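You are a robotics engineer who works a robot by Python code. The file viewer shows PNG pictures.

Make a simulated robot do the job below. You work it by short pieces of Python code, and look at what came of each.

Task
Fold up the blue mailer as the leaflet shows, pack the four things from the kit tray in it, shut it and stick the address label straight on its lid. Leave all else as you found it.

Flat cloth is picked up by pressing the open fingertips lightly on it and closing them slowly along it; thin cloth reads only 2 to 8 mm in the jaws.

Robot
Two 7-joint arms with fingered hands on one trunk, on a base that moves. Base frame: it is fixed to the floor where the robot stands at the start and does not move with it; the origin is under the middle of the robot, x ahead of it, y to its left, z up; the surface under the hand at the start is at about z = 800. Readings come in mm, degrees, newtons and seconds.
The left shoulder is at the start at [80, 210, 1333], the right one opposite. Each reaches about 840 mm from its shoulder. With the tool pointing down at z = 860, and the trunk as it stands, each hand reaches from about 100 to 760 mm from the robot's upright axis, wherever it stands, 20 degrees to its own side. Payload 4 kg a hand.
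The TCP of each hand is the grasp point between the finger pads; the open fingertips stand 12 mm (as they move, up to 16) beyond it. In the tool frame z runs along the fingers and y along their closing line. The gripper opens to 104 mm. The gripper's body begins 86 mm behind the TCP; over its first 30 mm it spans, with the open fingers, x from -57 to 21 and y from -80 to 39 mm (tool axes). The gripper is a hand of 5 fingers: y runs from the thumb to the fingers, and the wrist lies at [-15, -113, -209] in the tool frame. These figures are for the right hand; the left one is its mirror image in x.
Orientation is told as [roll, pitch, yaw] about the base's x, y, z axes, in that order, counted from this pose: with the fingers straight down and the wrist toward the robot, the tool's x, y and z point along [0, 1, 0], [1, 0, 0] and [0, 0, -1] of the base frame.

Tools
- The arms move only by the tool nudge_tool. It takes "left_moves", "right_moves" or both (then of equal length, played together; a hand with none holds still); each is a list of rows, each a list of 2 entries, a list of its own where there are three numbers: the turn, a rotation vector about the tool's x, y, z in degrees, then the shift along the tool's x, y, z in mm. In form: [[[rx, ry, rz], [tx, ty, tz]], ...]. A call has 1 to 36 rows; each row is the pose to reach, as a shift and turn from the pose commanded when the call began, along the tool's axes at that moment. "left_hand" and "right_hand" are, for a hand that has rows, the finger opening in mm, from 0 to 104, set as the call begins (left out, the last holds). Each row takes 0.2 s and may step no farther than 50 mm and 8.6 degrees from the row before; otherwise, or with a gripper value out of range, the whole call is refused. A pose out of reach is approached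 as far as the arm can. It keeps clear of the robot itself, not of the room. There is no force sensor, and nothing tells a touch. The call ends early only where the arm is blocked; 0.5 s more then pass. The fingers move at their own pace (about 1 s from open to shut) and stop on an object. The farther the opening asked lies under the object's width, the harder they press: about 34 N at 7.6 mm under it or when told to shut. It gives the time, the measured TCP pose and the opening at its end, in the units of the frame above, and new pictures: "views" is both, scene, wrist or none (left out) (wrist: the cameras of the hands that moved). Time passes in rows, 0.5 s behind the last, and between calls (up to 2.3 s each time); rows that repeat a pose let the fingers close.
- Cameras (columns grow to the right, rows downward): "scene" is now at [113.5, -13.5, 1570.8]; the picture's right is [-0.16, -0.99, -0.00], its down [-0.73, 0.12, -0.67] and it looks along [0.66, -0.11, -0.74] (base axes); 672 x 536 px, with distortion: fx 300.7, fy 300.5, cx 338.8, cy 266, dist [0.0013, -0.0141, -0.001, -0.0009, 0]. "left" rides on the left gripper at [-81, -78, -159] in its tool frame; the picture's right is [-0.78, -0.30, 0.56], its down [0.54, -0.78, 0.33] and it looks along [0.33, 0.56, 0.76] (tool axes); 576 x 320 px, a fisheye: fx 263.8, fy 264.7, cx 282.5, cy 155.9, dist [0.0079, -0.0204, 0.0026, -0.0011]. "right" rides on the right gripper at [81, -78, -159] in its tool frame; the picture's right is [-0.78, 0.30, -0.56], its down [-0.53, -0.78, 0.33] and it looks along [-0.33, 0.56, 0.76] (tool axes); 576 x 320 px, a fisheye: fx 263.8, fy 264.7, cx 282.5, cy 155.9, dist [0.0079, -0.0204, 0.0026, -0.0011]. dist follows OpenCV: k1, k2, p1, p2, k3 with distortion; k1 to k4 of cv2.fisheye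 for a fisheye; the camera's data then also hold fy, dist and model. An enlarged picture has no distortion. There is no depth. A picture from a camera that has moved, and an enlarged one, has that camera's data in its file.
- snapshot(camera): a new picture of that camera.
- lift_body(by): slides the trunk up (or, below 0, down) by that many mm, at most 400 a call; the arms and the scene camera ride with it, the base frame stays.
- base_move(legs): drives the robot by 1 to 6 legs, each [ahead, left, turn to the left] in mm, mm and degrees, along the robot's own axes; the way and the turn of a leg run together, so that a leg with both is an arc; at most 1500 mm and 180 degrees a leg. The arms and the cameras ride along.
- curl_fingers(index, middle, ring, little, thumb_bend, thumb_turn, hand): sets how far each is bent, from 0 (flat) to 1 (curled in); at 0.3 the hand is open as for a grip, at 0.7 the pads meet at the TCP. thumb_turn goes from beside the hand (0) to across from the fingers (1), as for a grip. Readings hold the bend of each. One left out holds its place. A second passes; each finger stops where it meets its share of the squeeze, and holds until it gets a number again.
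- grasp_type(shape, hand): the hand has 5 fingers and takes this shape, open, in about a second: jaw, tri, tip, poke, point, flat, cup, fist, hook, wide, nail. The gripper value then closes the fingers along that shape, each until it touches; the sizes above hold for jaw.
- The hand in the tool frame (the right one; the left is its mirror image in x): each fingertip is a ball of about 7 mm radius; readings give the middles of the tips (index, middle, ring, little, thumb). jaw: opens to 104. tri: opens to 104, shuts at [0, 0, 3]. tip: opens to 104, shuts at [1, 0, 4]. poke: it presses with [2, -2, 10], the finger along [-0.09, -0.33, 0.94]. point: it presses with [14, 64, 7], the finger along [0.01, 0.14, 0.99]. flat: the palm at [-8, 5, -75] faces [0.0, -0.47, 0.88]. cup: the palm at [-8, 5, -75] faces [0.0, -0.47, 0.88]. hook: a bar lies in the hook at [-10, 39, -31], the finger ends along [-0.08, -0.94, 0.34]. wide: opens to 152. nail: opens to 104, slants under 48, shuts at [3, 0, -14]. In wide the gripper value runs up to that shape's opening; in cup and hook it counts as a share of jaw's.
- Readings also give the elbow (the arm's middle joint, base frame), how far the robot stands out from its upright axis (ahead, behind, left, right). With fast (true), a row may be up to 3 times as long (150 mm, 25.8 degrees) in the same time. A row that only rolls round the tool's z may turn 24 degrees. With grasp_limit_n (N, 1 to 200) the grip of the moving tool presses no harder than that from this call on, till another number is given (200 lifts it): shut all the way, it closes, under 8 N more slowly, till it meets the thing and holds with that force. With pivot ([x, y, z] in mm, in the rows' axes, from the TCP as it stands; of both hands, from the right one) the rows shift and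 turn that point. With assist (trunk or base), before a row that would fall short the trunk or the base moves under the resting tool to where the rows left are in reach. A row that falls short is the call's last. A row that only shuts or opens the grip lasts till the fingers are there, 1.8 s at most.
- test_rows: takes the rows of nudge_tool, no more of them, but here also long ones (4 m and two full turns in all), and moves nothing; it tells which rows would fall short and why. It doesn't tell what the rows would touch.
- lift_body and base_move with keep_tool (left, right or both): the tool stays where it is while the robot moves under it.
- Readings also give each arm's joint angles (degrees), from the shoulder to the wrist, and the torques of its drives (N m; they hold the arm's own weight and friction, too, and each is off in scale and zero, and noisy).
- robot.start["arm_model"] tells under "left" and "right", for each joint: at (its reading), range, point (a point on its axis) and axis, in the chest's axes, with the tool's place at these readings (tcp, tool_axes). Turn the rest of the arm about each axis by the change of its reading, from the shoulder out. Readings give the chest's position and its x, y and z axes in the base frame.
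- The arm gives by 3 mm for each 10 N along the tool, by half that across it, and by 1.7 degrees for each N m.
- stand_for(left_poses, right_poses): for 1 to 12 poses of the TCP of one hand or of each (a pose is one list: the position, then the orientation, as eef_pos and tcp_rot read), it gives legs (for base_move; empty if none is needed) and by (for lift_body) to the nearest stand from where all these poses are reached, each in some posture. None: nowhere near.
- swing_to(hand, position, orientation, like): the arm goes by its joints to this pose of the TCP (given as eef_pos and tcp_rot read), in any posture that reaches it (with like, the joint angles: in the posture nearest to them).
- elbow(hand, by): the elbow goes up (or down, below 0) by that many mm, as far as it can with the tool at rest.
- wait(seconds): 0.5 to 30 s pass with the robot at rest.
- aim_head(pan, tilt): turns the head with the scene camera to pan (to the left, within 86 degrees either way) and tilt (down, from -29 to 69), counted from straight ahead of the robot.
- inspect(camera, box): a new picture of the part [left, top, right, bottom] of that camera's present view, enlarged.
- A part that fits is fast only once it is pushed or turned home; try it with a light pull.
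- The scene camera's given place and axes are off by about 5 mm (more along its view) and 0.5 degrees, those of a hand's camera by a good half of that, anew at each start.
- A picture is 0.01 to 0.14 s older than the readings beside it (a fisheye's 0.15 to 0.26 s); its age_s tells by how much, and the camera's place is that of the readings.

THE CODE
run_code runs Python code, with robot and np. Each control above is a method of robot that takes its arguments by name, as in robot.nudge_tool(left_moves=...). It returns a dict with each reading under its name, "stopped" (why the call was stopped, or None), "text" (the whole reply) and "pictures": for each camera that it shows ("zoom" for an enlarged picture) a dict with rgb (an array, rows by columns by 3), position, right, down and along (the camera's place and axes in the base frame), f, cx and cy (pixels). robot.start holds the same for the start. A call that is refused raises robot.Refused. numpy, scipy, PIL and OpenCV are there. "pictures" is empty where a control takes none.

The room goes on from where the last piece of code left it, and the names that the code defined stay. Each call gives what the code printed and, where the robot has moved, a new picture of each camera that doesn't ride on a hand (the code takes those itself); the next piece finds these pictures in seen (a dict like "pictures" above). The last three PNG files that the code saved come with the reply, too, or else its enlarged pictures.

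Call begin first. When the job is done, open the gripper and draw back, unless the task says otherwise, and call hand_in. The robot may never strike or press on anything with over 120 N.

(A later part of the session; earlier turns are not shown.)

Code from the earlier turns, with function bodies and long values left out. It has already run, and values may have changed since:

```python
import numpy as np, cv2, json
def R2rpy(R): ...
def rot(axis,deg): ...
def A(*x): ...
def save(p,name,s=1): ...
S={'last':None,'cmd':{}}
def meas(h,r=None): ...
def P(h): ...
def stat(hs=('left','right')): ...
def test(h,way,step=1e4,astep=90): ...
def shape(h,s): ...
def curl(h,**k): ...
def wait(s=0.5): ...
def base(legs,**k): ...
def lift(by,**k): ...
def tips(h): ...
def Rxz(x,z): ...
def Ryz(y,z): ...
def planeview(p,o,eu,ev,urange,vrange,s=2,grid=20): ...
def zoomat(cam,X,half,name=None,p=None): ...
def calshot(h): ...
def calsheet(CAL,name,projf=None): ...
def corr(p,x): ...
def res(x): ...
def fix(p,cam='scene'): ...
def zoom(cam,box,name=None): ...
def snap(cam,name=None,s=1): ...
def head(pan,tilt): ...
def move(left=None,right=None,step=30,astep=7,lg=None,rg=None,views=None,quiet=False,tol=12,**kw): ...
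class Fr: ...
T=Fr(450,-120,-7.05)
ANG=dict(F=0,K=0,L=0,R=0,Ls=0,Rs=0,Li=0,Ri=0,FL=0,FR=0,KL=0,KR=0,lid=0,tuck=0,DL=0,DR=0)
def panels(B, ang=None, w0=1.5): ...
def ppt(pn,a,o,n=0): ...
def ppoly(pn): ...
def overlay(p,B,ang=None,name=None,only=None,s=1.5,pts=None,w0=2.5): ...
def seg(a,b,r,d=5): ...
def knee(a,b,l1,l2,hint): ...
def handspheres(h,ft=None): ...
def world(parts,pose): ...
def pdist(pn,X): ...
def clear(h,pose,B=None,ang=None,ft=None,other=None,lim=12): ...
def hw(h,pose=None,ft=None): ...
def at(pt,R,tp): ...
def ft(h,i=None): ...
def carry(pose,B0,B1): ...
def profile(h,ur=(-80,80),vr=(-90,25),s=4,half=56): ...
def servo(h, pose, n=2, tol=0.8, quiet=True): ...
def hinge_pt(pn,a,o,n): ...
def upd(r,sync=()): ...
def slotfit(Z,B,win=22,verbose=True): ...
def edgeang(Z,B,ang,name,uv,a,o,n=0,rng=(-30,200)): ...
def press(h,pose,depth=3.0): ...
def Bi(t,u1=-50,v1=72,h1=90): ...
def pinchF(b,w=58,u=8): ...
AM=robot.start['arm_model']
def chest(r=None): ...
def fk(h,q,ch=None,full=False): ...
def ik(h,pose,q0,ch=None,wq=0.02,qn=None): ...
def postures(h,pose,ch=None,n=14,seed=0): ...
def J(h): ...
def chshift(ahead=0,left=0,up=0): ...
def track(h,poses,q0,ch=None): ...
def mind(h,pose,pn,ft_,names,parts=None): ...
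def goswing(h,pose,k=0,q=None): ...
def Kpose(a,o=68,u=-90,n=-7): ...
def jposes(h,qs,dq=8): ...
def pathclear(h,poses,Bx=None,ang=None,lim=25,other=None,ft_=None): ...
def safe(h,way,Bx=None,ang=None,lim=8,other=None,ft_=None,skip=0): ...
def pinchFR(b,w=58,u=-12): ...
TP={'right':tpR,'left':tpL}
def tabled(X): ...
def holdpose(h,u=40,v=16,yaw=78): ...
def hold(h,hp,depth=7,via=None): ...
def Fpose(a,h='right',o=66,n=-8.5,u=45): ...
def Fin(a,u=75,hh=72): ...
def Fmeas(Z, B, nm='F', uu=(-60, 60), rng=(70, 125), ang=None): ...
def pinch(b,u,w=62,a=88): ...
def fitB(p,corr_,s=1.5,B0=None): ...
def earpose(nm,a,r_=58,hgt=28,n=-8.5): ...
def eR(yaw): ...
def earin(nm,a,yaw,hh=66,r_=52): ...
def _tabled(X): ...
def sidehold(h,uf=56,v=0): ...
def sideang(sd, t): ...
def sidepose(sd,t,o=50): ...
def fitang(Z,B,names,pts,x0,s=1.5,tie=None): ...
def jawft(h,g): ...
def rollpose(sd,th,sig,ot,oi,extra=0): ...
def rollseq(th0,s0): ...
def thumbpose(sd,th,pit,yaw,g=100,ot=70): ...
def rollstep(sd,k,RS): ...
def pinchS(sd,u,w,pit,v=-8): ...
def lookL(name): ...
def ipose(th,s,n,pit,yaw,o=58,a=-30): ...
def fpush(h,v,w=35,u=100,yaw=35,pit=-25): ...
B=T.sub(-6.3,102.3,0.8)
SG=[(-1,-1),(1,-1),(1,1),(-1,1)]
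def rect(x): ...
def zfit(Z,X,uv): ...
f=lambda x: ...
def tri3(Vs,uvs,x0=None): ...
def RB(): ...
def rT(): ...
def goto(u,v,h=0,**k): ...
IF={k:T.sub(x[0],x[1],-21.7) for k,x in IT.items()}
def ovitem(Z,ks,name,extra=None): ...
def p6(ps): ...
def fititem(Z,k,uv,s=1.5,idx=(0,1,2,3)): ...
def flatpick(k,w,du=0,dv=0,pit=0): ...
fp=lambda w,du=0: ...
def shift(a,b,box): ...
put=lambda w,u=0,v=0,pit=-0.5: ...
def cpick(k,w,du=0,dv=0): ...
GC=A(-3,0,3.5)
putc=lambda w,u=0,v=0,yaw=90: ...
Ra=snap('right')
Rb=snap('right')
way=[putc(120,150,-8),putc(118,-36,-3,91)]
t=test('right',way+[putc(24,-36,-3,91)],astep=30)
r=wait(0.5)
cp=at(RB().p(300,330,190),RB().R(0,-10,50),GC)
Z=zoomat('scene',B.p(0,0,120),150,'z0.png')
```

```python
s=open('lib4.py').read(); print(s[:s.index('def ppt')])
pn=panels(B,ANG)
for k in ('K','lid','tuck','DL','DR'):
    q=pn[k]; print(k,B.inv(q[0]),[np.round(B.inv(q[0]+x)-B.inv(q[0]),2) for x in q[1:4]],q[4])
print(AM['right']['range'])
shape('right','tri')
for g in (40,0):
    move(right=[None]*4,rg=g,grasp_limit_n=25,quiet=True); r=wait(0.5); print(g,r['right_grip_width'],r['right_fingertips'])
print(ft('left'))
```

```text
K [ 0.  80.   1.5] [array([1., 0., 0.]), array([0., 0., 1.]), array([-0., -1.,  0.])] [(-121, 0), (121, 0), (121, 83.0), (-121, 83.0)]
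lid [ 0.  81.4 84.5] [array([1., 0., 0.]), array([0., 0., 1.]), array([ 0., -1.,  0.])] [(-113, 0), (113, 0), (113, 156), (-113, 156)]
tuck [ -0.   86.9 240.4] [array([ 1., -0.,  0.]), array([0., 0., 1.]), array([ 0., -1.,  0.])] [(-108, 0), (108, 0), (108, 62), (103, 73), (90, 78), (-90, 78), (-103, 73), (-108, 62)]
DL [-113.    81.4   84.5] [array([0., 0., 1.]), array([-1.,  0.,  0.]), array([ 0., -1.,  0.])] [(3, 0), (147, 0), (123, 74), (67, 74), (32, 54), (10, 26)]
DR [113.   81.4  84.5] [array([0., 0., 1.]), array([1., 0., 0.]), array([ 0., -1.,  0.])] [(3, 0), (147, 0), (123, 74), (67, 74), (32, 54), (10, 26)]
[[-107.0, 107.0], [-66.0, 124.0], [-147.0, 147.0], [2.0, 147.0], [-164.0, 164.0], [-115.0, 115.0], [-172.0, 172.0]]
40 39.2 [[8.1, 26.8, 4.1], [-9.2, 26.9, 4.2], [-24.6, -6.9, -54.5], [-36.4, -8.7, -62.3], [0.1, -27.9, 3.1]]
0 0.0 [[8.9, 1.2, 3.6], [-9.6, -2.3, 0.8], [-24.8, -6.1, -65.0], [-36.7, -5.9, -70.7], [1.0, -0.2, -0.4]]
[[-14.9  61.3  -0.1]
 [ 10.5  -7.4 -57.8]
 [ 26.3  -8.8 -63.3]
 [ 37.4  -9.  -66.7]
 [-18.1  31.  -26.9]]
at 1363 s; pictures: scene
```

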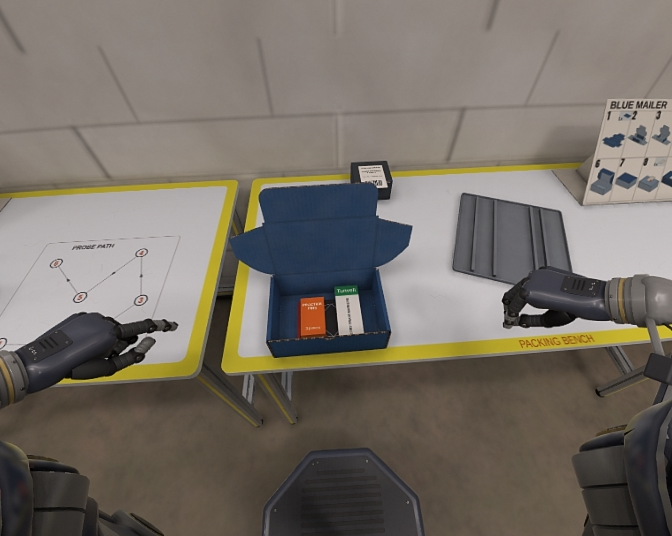

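```python
shape('right','jaw'); move(right=[None],rg=30,quiet=True)
lift(120); head(0,56)
B=T.sub(-6.3,101.3,0.8)
def tpinch(h,lid=-1,tk=0,u=0,r=20,dp=0,yc=4):
    pn=panels(B,{'lid':lid,'tuck':tk})['tuck']; sg=1 if h=='right' else -1
    R=B.R(0,-(ANG['K']-90+lid+tk+dp),0)@rot([0,0,1],-sg*yc)
    return at(ppt(pn,u,r,0),R,A(0,0,3))
def dpose(sd,th,lid=-1,o=100,r_=55,n=-8.5,pit=-35,yaw=None):
    h='right' if sd=='R' else 'left'; sg=1 if h=='right' else -1
    pn=panels(B,{'lid':lid,'D'+sd:th})['D'+sd]
    if yaw is None: yaw=np.interp(th,[0,45,90,110],[92,84,66,60])
    return at(ppt(pn,o,r_,n),B.R(0,pit,sg*yaw),TP[h])
pr=tpinch('right',u=-10); print(R2rpy(pr[1]),B.inv(pr[0]))
wr=[(P('right')+A(0,0,60),meas('right')[1]),(pr[0]+B.d(60,-60,95),pr[1]),(pr[0]+B.d(0,0,85),pr[1]),pr]
print([clear('right',w,B,ANG,ft=jawft('right',30),lim=10) for w in wr]); print(test('right',wr,astep=30))
o=hw('right',pr,jawft('right',3))
for th in (0,20,45,70,90,100): print(th,B.inv(dpose('L',th)[0]),clear('left',dpose('L',th),B,{**ANG,'DL':th},lim=12,other=o))
d0=dpose('L',0,n=-22)
wl=[(d0[0]+B.d(-90,-60,40),d0[1]),(d0[0]+B.d(-80,0,20),d0[1]),d0]
print([clear('left',w,B,ANG,lim=12,other=o) for w in wl])
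print(test('left',wl+[dpose('L',th) for th in (0,20,45,70,90,100)],astep=30)); stat()
```

```text
[108.8, -72.2, 1332.7] None
[ 0.1  2.  -2.2] [-10.   87.7 263.4]
['', '', '', '']
every row is in reach
right fingertips at the last pose, as now bent (base frame): [[661.0, -120.0, 1057.0], [661.0, -137.0, 1057.0], [661.0, -153.0, 1061.0], [662.0, -169.0, 1073.0], [616.0, -124.0, 1060.0]]
0 [-218.7  108.7  147.7] index/DL:-3
20 [-219.1   86.2  148.4] index/DL:-1
45 [-210.2   60.2  149.1] index/DL:-0
70 [-192.7   35.1  149.7] index/DL:0
90 [-173.7   21.5  149.9] index/DL:0
100 [-163.5   18.1  149.9] index/DL:0
['', '', 'index/DL:11']
left hand would fall short: row 3, 4, 5 (row 3: joint 4 at its end (1 is at the shoulder); short by 53.0 mm and 0.0 degrees; another posture of the arm reaches the last pose; with assist the robot looks for a place from which the rows are in reach)
left fingertips at the last pose, as now bent (base frame): [[591.0, -19.0, 986.0], [582.0, 73.0, 993.0], [595.0, 83.0, 997.0], [605.0, 90.0, 1000.0], [573.0, 18.0, 990.0]]
left pos [ 442.3  177.6 1122.7] rpy [ -0.1 -14.8 -42.9] err [ 0.1 -0.2  0.4] 0.1 grip 0.2 J [101, 18, -39, 131, 79, -116, -41] elb [200, 201, 1041]
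right pos [ 392.7 -417.4 1108.1] rpy [  0.2 -10.3  41.8] err [0.  0.  0.4] 0.0 grip 29.1 J [96, 34, -53, 118, 84, -107, -46] elb [102, -438, 1075]
t 1369.6 stopped None
at 1370 s; pictures: scene
```

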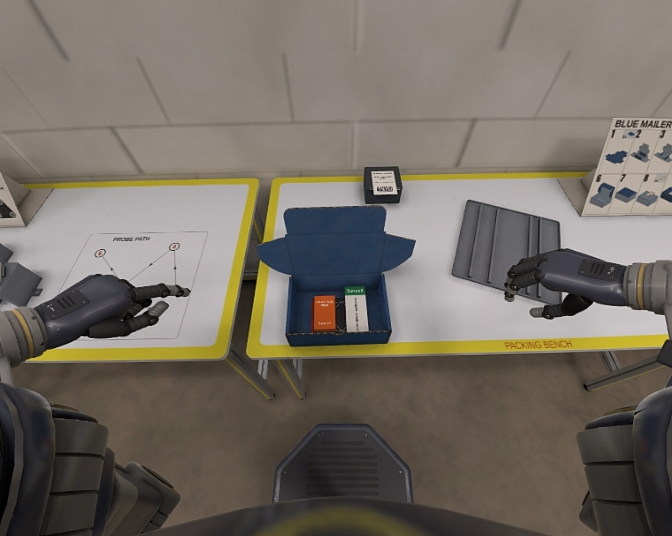

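```python
goto(-50,-295)
def dpose(sd,th,lid=-1,o=100,r_=56,n=-8.5,pit=-35,yaw=None):
    h='right' if sd=='R' else 'left'; sg=1 if h=='right' else -1
    pn=panels(B,{'lid':lid,'D'+sd:th})['D'+sd]
    if yaw is None: yaw=np.interp(th,[0,45,90,110],[86,78,64,58])
    return at(ppt(pn,o,r_,n),B.R(0,pit,sg*yaw),TP[h])
d0=dpose('L',0,n=-22)
wl=[(d0[0]+B.d(-70,-70,40),d0[1]),(d0[0]+B.d(-50,-4,15),d0[1]),d0]
print([clear('left',w,B,ANG,lim=12,other=o) for w in wl])
print(test('left',wl+[dpose('L',th) for th in (0,20,45,70,90,100)],astep=30))
wr=[(pr[0]+B.d(200,-90,85),B.R(0,-5,25)),(pr[0]+B.d(40,-40,90),pr[1]),(pr[0]+B.d(0,0,80),pr[1]),pr]
print(test('right',wr,astep=30))
Z=zoomat('scene',B.p(0,50,190),130,'z0.png');overlay(Z,B,ANG,'z1.png')
```

```text
[166.3, -34.1, -8.1] None
(array([ -50., -292.]), -1.0)
['', '', 'index/DL:9']
every row is in reach
left fingertips at the last pose, as now bent (base frame): [[591.0, -20.0, 986.0], [578.0, 71.0, 993.0], [590.0, 82.0, 997.0], [600.0, 89.0, 1000.0], [571.0, 16.0, 991.0]]
every row is in reach
right fingertips at the last pose, as now bent (base frame): [[661.0, -121.0, 1059.0], [660.0, -138.0, 1059.0], [660.0, -154.0, 1062.0], [661.0, -170.0, 1074.0], [616.0, -125.0, 1061.0]]
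at 1371 s; pictures: scene, z0.png, z1.png
```

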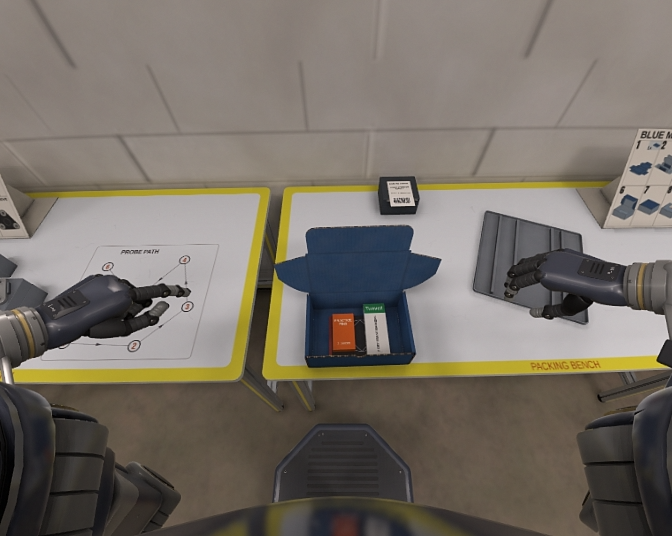

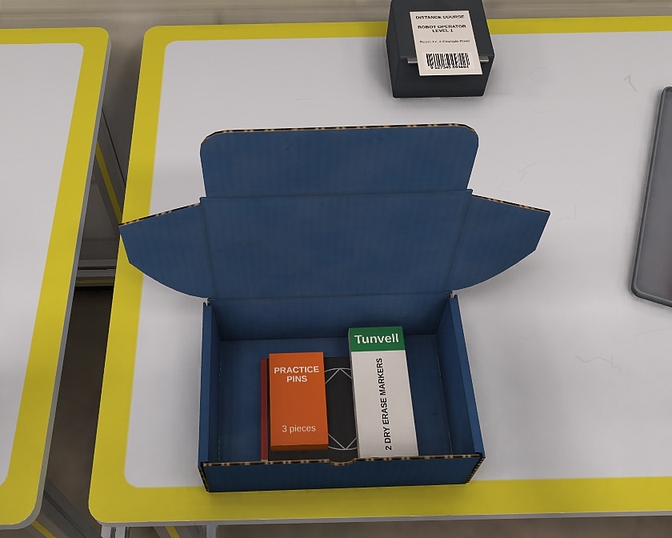

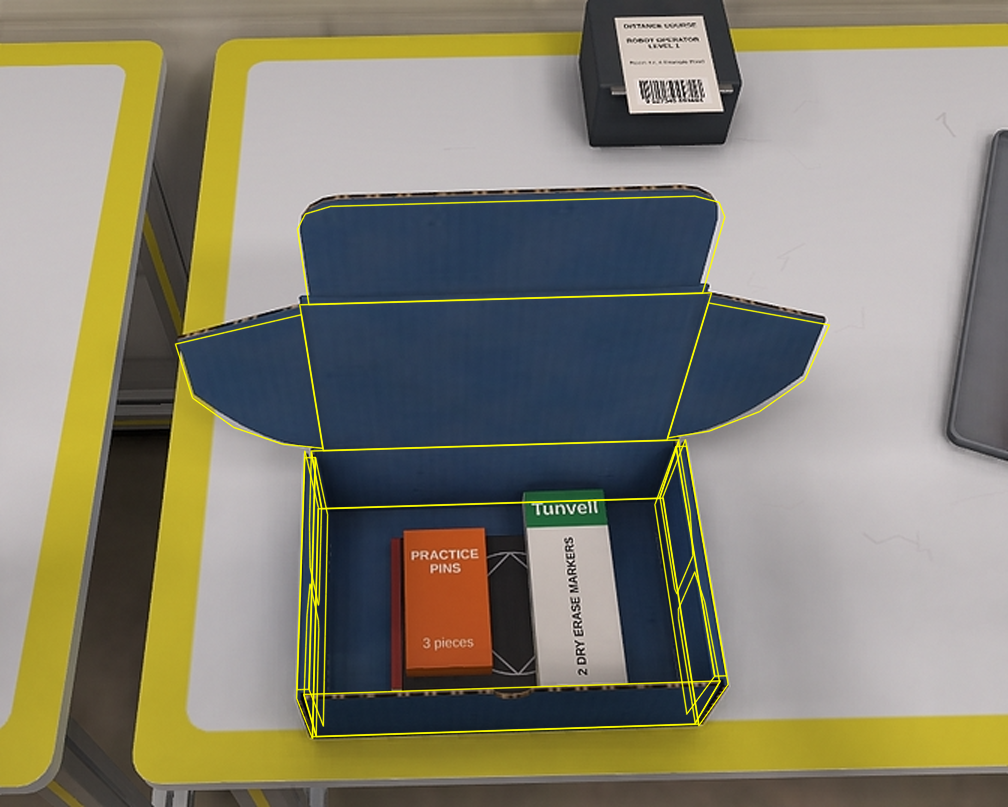

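```python
ANG['lid']=-2
pr=tpinch('right',lid=-2,u=-10)
wr=[(pr[0]+B.d(200,-90,85),B.R(0,-5,25)),(pr[0]+B.d(40,-40,90),pr[1]),(pr[0]+B.d(0,0,80),pr[1])]
safe('right',wr+[pr],B,ANG,lim=4,other=hw('left'))
move(right=wr,step=25,quiet=True); servo('right',wr[-1])
move(right=[pr],step=10,quiet=True); print(B.inv(tips('right')))
move(right=[None]*4,rg=0,grasp_limit_n=15,quiet=True)
d0=dpose('L',0,lid=-2,n=-22)
wl=[(d0[0]+B.d(-70,-70,40),d0[1]),(d0[0]+B.d(-50,-4,15),d0[1]),d0]
safe('left',wl,B,ANG,lim=4,other=hw('right'))
move(left=wl,step=20,quiet=True); servo('left',d0)
print(B.inv(tips('right')),B.inv(tips('left'))[0]); stat()
Z=zoomat('scene',B.p(-40,50,190),130,'z0.png');overlay(Z,B,ANG,'z1.png')
```

```text
[[-18.5 109.8 258.8]
 [ -1.2 111.6 258.3]
 [ 14.8 114.  262.5]
 [ 30.1 116.9 273.9]
 [ -9.9  65.3 261.7]]
[[-18.4  92.4 259.2]
 [ -0.6  93.  258.6]
 [ 15.5  92.3 262.3]
 [ 31.5  94.8 275.5]
 [-11.6  80.3 261.4]] [-168.9  106.4  182.8]
left pos [692.6  79.9 948. ] rpy [  0.5 -34.6 -92.6] err [0. 0. 0.] 0.0 grip 0.2 J [44, 40, -47, 47, 100, -91, -103] elb [415, 286, 1097]
right pos [ 641.2 -124.7 1063.7] rpy [ 0.2  3.  -2.2] err [-1.5  1.4  0.5] 0.0 grip 0.0 J [22, 62, -79, 102, 33, -91, 63] elb [431, -404, 1194]
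t 1386.4 stopped None
at 1386 s; pictures: scene, z0.png, z1.png
```

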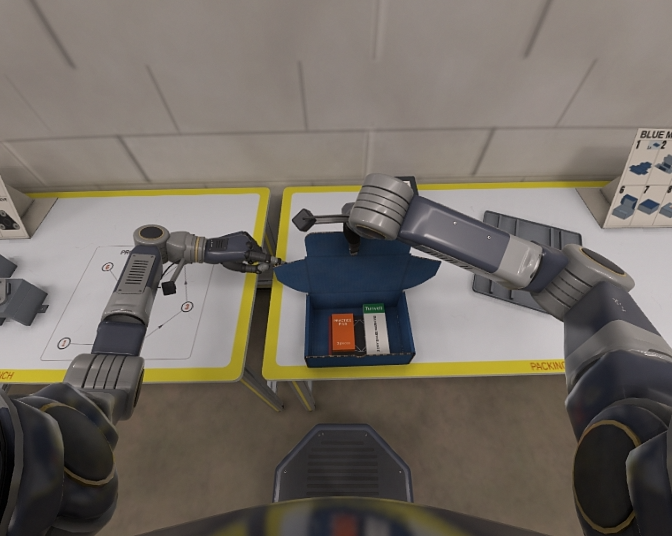

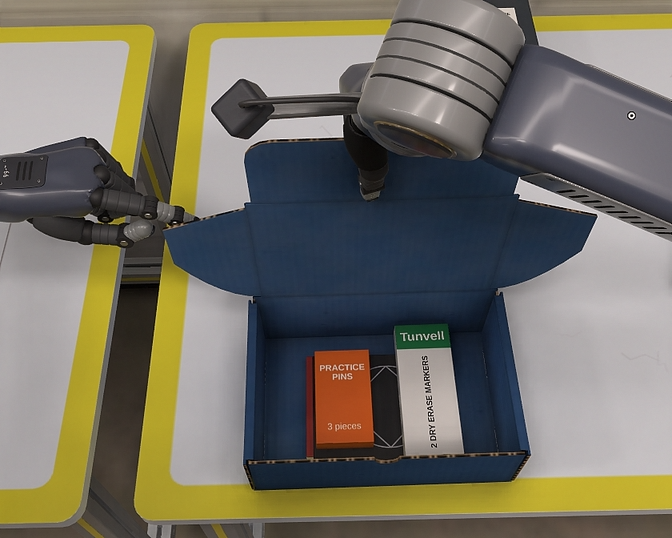

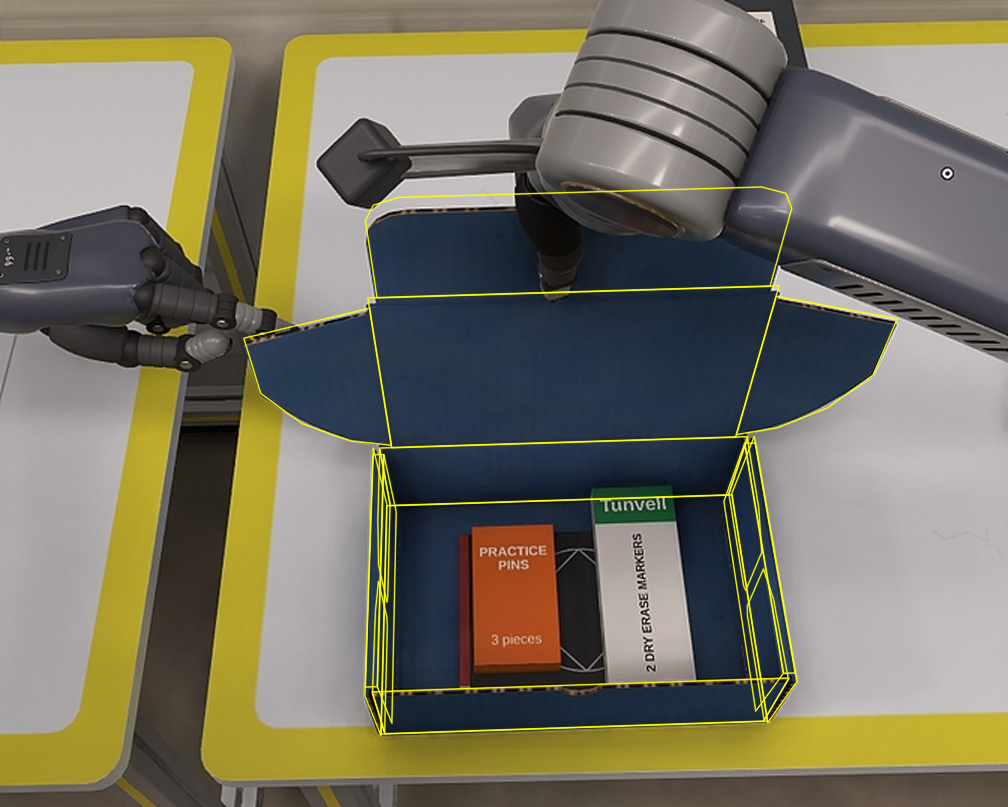

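```python
move(left=[dpose('L',th,lid=-2) for th in (0,12,25,38,50)],step=6,quiet=True)
print(B.inv(tips('left'))[0])
Z=zoomat('scene',B.p(-40,50,170),120,'z0.png');overlay(Z,B,{**ANG,'DL':50,'tuck':10},'z1.png')
```

```text
[-157.8   51.7  183.7]
at 1390 s; pictures: scene, z0.png, z1.png
```

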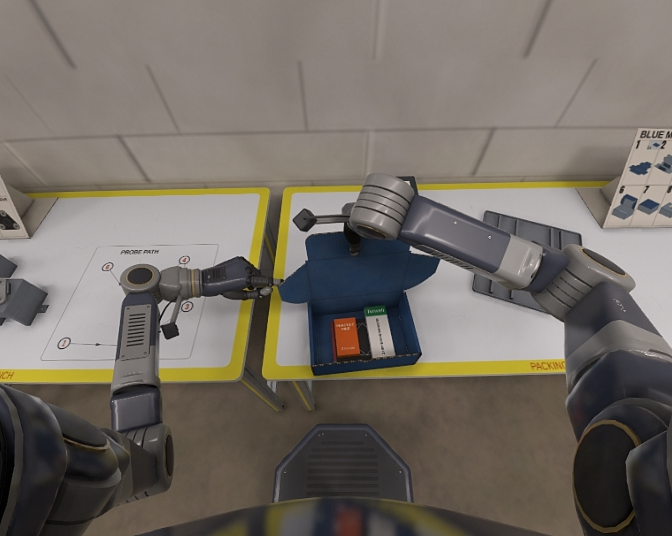

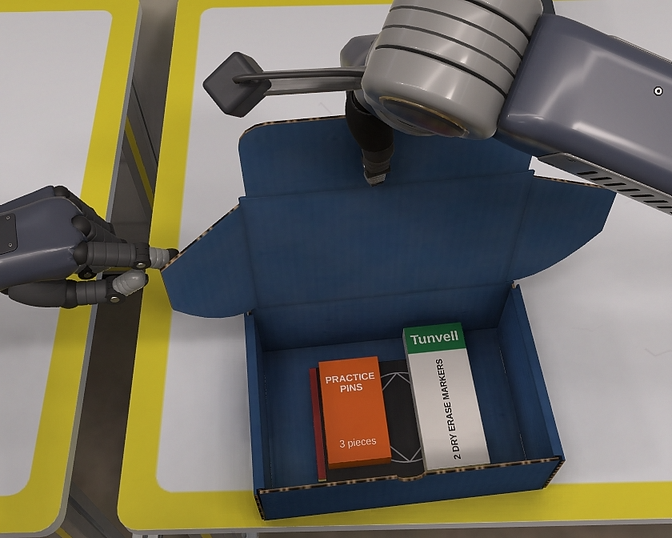

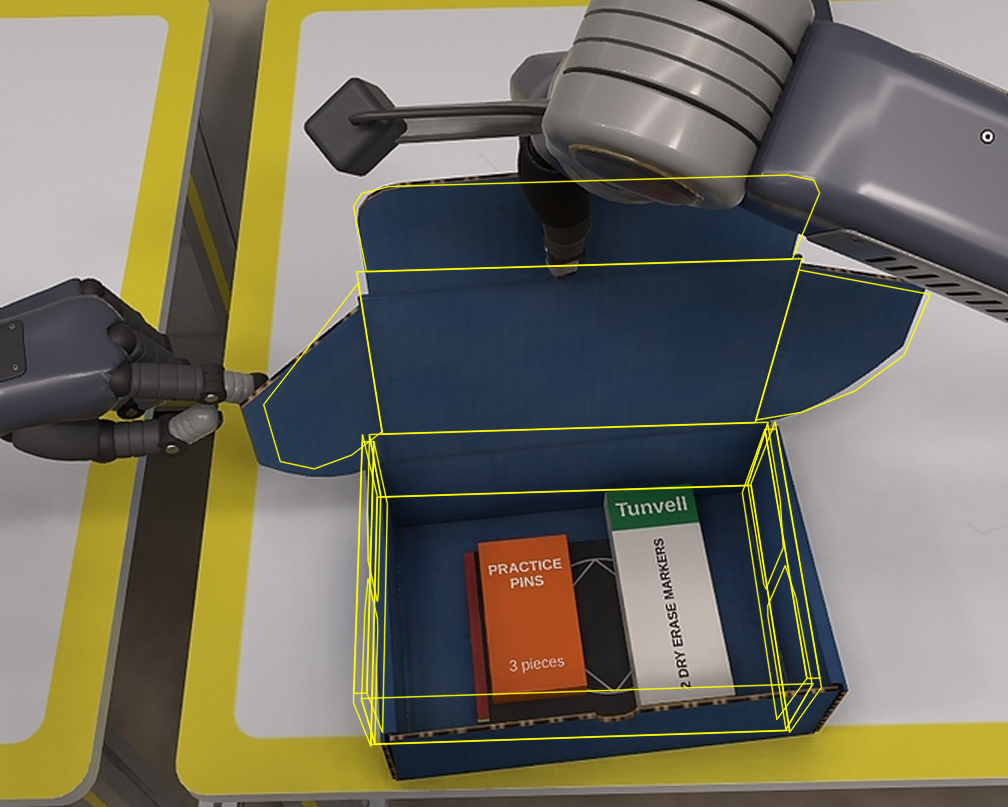

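```python
e=dpose('L',38,lid=-2)
move(left=[e,(e[0]+B.d(-25,12,0),e[1]),(e[0]+B.d(-80,-10,10),e[1])],step=8,quiet=True)
move(right=[None]*3,rg=30,quiet=True)
move(right=[(pr[0]+B.d(0,0,80),pr[1]),(pr[0]+B.d(120,-60,90),B.R(0,0,15))],step=14,quiet=True)
Z=zoomat('scene',B.p(-20,20,130),125,'z0.png');overlay(Z,B,ANG,'z1.png',only=['F'])
```

```text
at 1399 s; pictures: scene, z0.png, z1.png
```

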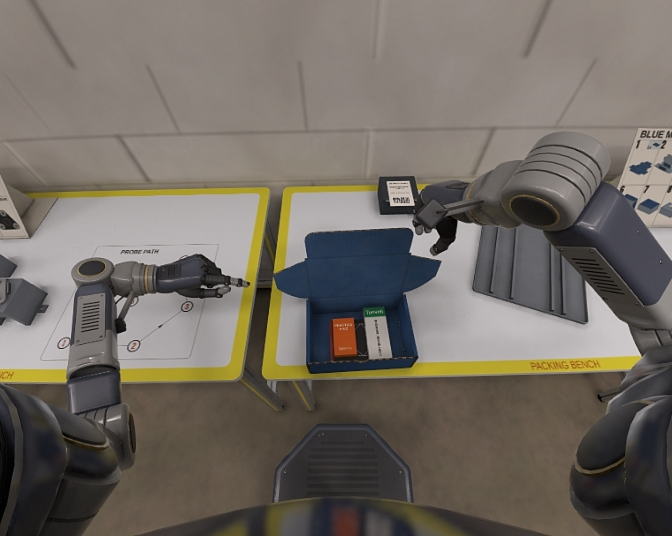

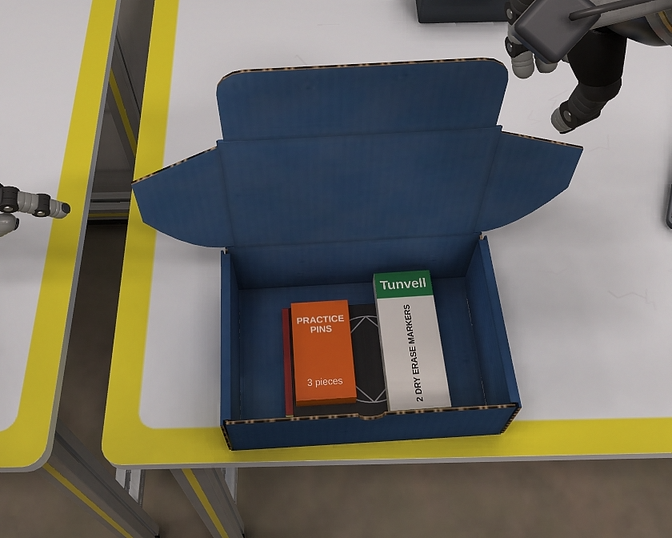

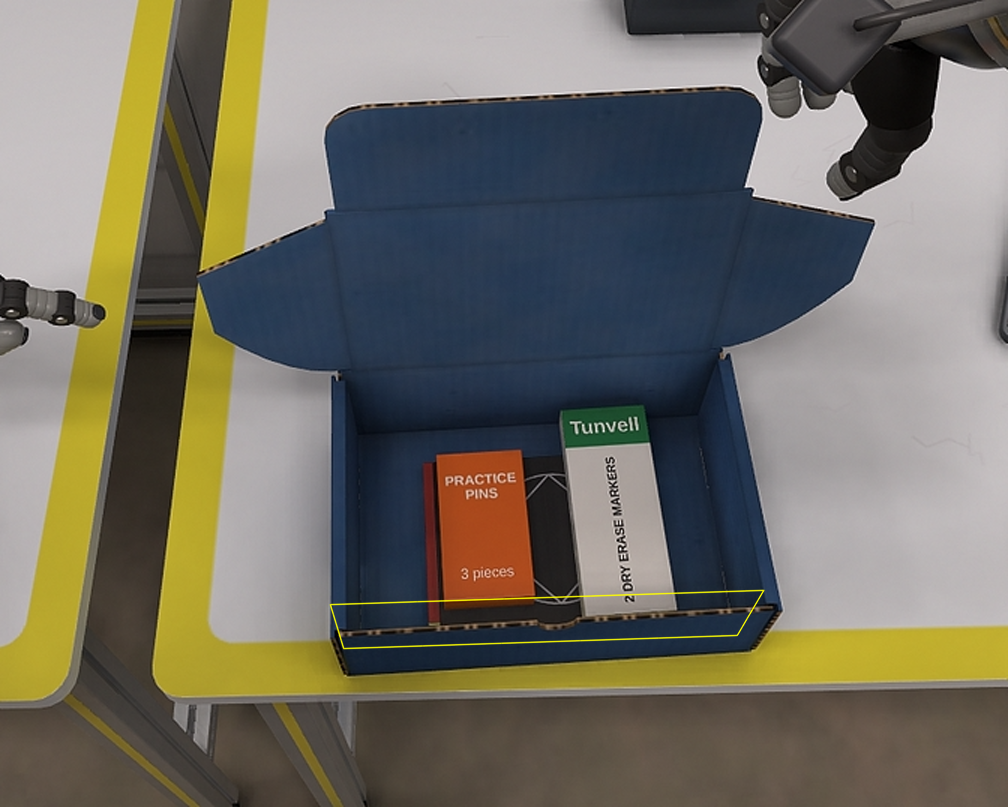

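```python
B=fitB(Z,[((-121,-82,84),(341,634)),((121,-82,84),(775,604)),((-121,81,84),(340,371)),((121,81,84),(726,347))]); print(B)
overlay(Z,B,{**ANG,'DL':10},'z0.png')
move(left=[(RB().p(-290,330,230),RB().R(0,-20,-45))],right=[(RB().p(290,330,260),RB().R(0,-20,45))],step=30,quiet=True)
shape('right','point')
goto(0,-510)
Bt=T.sub(0,120,0)
def fpush(h,v,w=35,u=100,yaw=35,pit=-25,Bx=None):
    sg=1 if h=='right' else -1; Bx=Bx or Bt
    return at(Bx.p(sg*u,v,w),Bx.R(0,pit,sg*yaw),TP[h])
W={h:[fpush(h,-165,120),fpush(h,-145,35)] for h in('left','right')}
for h in W:
    print([clear(h,w,B,ANG,lim=15) for w in W[h]]); print(test(h,W[h]+[fpush(h,-89)],astep=30))
```

```text
fit res [-0.4 -0.4 -1.1  0.6 -0.  -0.6  1.5  0.4] Fr(T u=-2.0 v=92.8 h=2.59)
Fr(T u=-2.0 v=92.8 h=2.59)
[-52.2, -57.9, -7.9] None
(array([   0., -506.]), -0.9)
['', '']
every row is in reach
left fingertips at the last pose, as now bent (base frame): [[494.0, -25.0, 834.0], [445.0, 51.0, 856.0], [452.0, 65.0, 861.0], [459.0, 75.0, 864.0], [461.0, -1.0, 845.0]]
['', '']
every row is in reach
right fingertips at the last pose, as now bent (base frame): [[470.0, -222.0, 835.0], [404.0, -284.0, 856.0], [406.0, -299.0, 860.0], [410.0, -311.0, 864.0], [433.0, -238.0, 845.0]]
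at 1405 s; pictures: scene, z0.png
```

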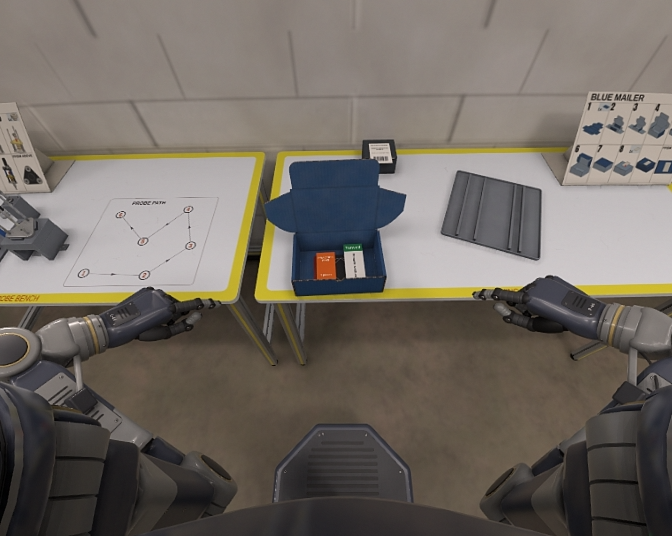

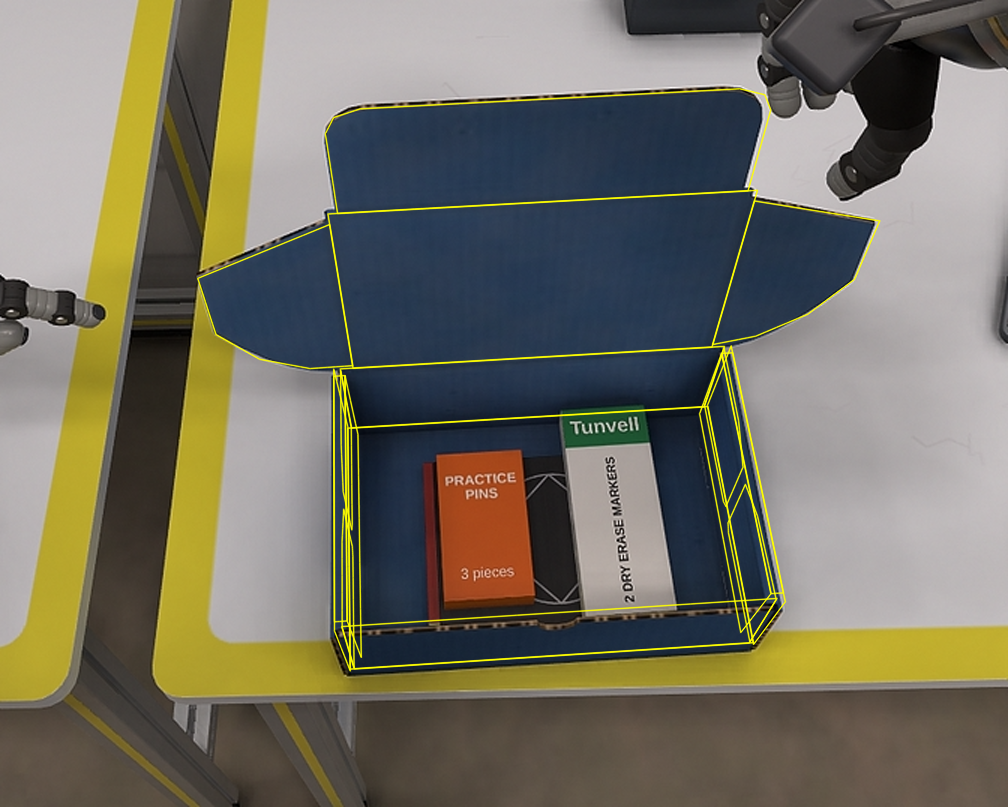

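```python
ANG.update(F=89,DL=10)
for h in W: safe(h,W[h],B,ANG,lim=8)
move(left=W['left'],right=W['right'],step=25,quiet=True)
for h in W: servo(h,W[h][1],n=1)
move(left=[fpush('left',-89)],right=[fpush('right',-89)],step=6,quiet=True)
print(Bt.inv(tips('left'))[0],Bt.inv(tips('right'))[0])
move(left=[fpush('left',-115),fpush('left',-140,150,200,50),(RB().p(-290,350,240),RB().R(0,-20,-45))],right=[fpush('right',-115),fpush('right',-140,150,200,50),(RB().p(290,350,300),RB().R(0,-10,35))],step=25,quiet=True)
shape('right','jaw'); move(right=[None],rg=30,quiet=True)
goto(-70,-280)
B=T.sub(-2,120,0)
Z=zoomat('scene',B.p(-20,20,130),125,'z0.png');overlay(Z,B,ANG,'z1.png')
```

```text
[-94.5 -88.8  34.6] [100.1 -87.   37.1]
[191.9, -13.4, -7.9] None
(array([ -74., -269.]), -0.9)
at 1422 s; pictures: scene, z0.png, z1.png
```

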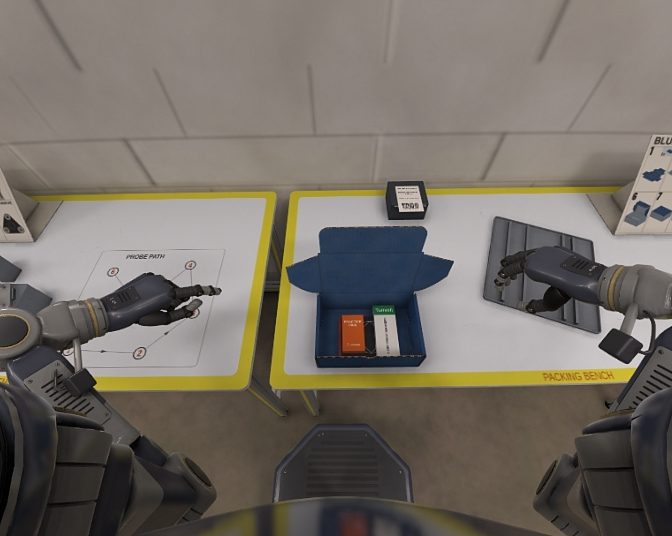

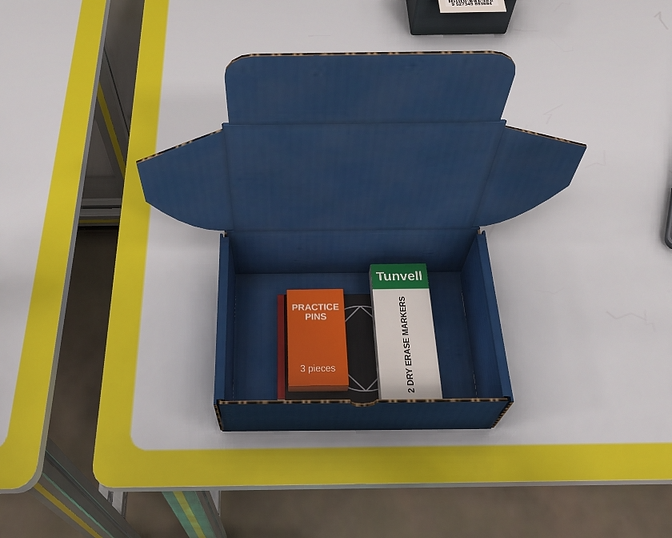

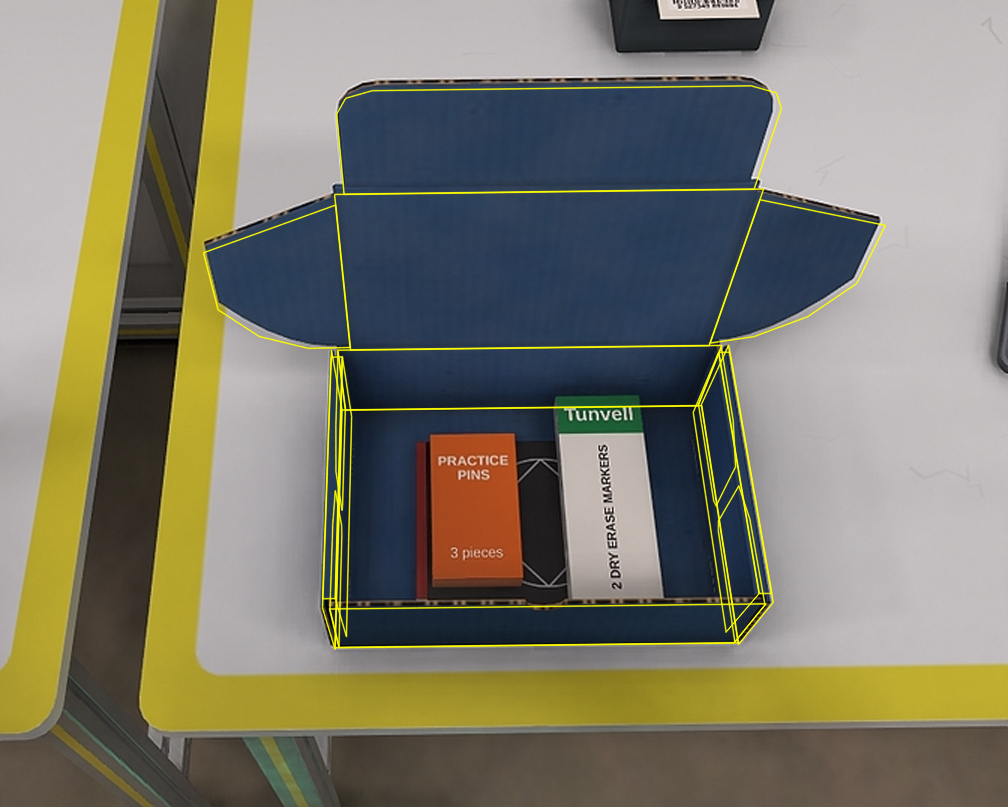

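```python
B=T.sub(-2.5,121,0); ANG['lid']=-2.5; ANG['F']=90
def grabtuck(h,u,r=18,yc=1.5):
    sg=1 if h=='right' else -1; oh='left' if h=='right' else 'right'
    pr=tpinch(h,lid=ANG['lid'],u=u,r=r,yc=yc)
    wr=[(pr[0]+B.d(sg*200,-90,95),B.R(0,-5,sg*25)),(pr[0]+B.d(sg*40,-40,92),pr[1]),(pr[0]+B.d(0,0,82),pr[1])]
    safe(h,wr+[pr],B,ANG,lim=4,other=hw(oh))
    move(**{h:wr},step=25,quiet=True); servo(h,wr[-1])
    move(**{h:[pr]},step=10,quiet=True)
    move(**{h:[None]*4,('rg' if h=='right' else 'lg'):0},grasp_limit_n=200,quiet=True)
    move(**{h:[(pr[0]+B.d(0,0,-4),pr[1])]},step=2,quiet=True)
    print(B.inv(tips(h)),'err',B.inv(meas(h)[0])-B.inv(P(h)))
    return pr
def behind(sd,th0,**k):
    h='right' if sd=='R' else 'left'; sg=1 if h=='right' else -1; oh='left' if h=='right' else 'right'
    d0=dpose(sd,th0,lid=ANG['lid'],n=-22,**k)
    wl=[(d0[0]+B.d(sg*70,-70,30),d0[1]),(d0[0]+B.d(sg*50,-4,10),d0[1]),d0]
    safe(h,wl,B,ANG,lim=4,other=hw(oh))
    move(**{h:wl},step=20,quiet=True); servo(h,d0)
pr=tpinch('right',lid=-2.5,u=-85,r=18,yc=1.5); o=hw('right',pr,jawft('right',3))
for th in (10,45,70,100): print(th,clear('left',dpose('L',th,lid=-2.5,o=112),B,{**ANG,'DL':th},lim=15,other=o))
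print(test('left',[dpose('L',th,lid=-2.5,o=112) for th in (0,45,70,100)],astep=30))
pr=grabtuck('right',-85)
behind('L',10,o=112)
Z=zoomat('scene',B.p(-40,50,170),120,'z0.png');overlay(Z,B,ANG,'z1.png'); stat()
```

```text
10 index/DL:-3 thumb/DL:15
45 index/DL:-2
70 index/DL:-1
100 index/DL:-1
every row is in reach
left fingertips at the last pose, as now bent (base frame): [[616.0, -26.0, 999.0], [604.0, 67.0, 1006.0], [616.0, 77.0, 1009.0], [627.0, 84.0, 1013.0], [597.0, 11.0, 1003.0]]
[[-91.4  95.6 256.5]
 [-72.8  95.2 256.9]
 [-56.2  94.5 259.8]
 [-42.5  94.5 272.9]
 [-84.7  83.8 259. ]] err [ 0.4 -0.2  3.6]
left pos [705.9  77.3 959.2] rpy [ -0.3 -35.6 -91.1] err [0. 0. 0.] 0.0 grip 0.2 J [45, 37, -46, 55, 98, -90, -97] elb [425, 296, 1085]
right pos [ 672.6  -60.5 1059.9] rpy [ 0.4  3.2 -5.2] err [ 0.2 -1.2  2.7] 0.5 grip 0.1 J [14, 68, -82, 97, 36, -91, 74] elb [495, -354, 1218]
t 1435.8 stopped None
at 1436 s; pictures: scene, z0.png, z1.png
```

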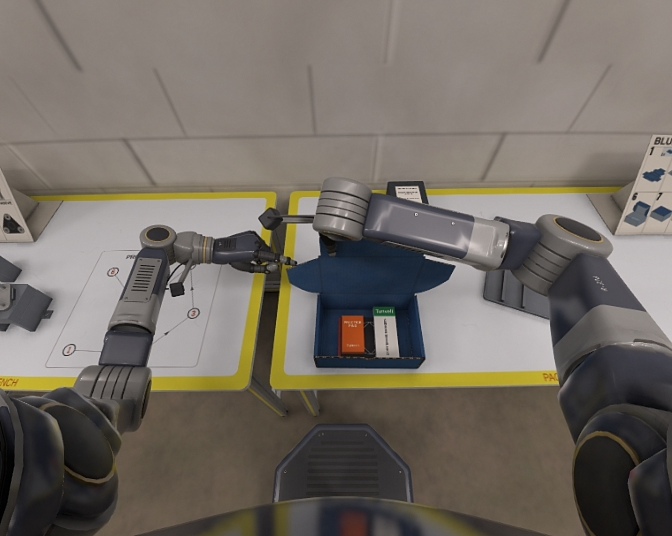

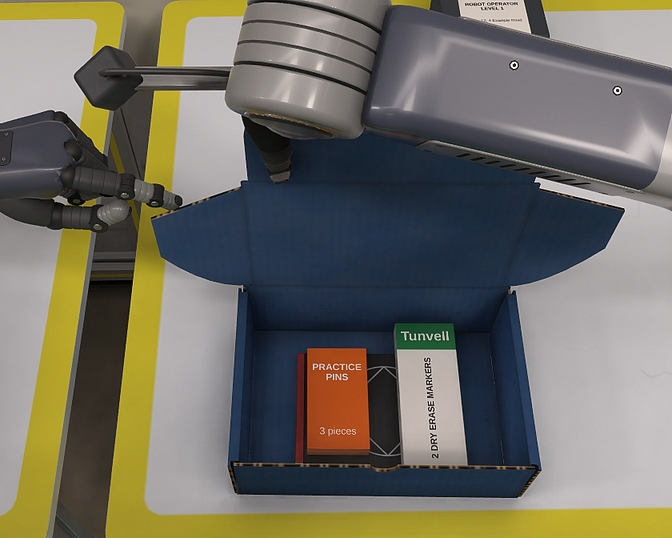

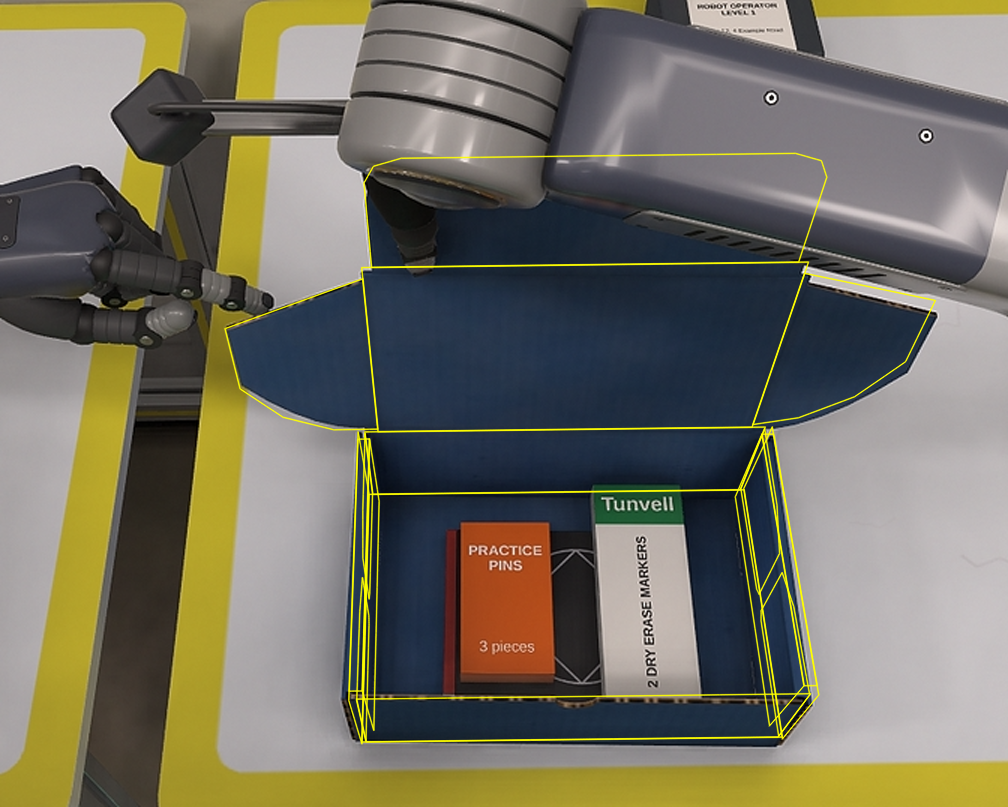

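```python
move(left=[dpose('L',th,lid=-2.5,o=112) for th in (10,22,34,45,55)],step=6,quiet=True)
print(B.inv(tips('left'))[0])
Z=zoomat('scene',B.p(-40,50,170),120,'z0.png');overlay(Z,B,{**ANG,'DL':55},'z1.png')
```

```text
[-152.5   46.6  196.2]
at 1439 s; pictures: scene, z0.png, z1.png
```

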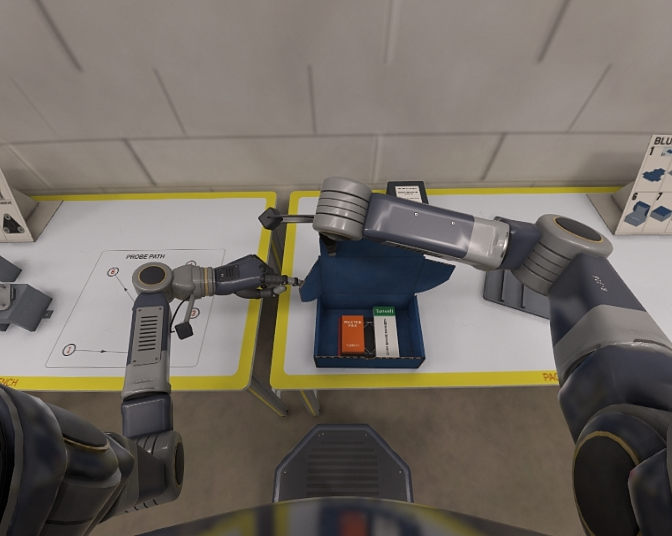

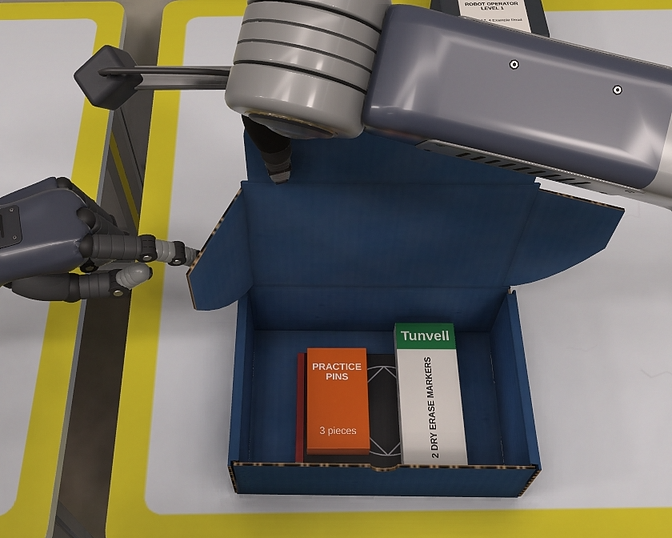

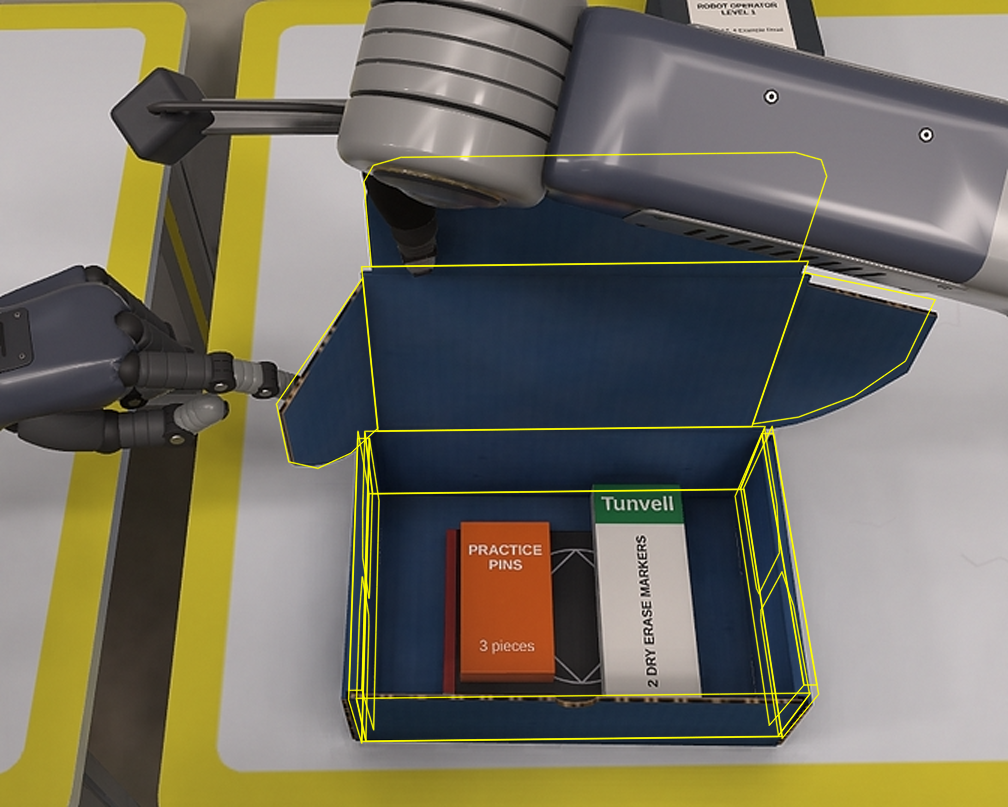

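```python
move(left=[dpose('L',th,lid=-2.5,o=112) for th in (66,78,90,100)],step=6,quiet=True)
print(B.inv(tips('left'))[0])
Z=zoomat('scene',B.p(-40,50,170),120);overlay(Z,B,{**ANG,'DL':100},'z0.png')
e=dpose('L',60,lid=-2.5,o=112,n=-18)
move(left=[dpose('L',85,lid=-2.5,o=112),dpose('L',70,lid=-2.5,o=112),e,(e[0]+B.d(-60,-30,20),e[1])],step=10,quiet=True)
Z=zoomat('scene',B.p(-40,50,170),120);overlay(Z,B,{**ANG,'DL':68},'z1.png')
```

```text
[-109.4   32.7  200.1]
at 1446 s; pictures: scene, z0.png, z1.png
```

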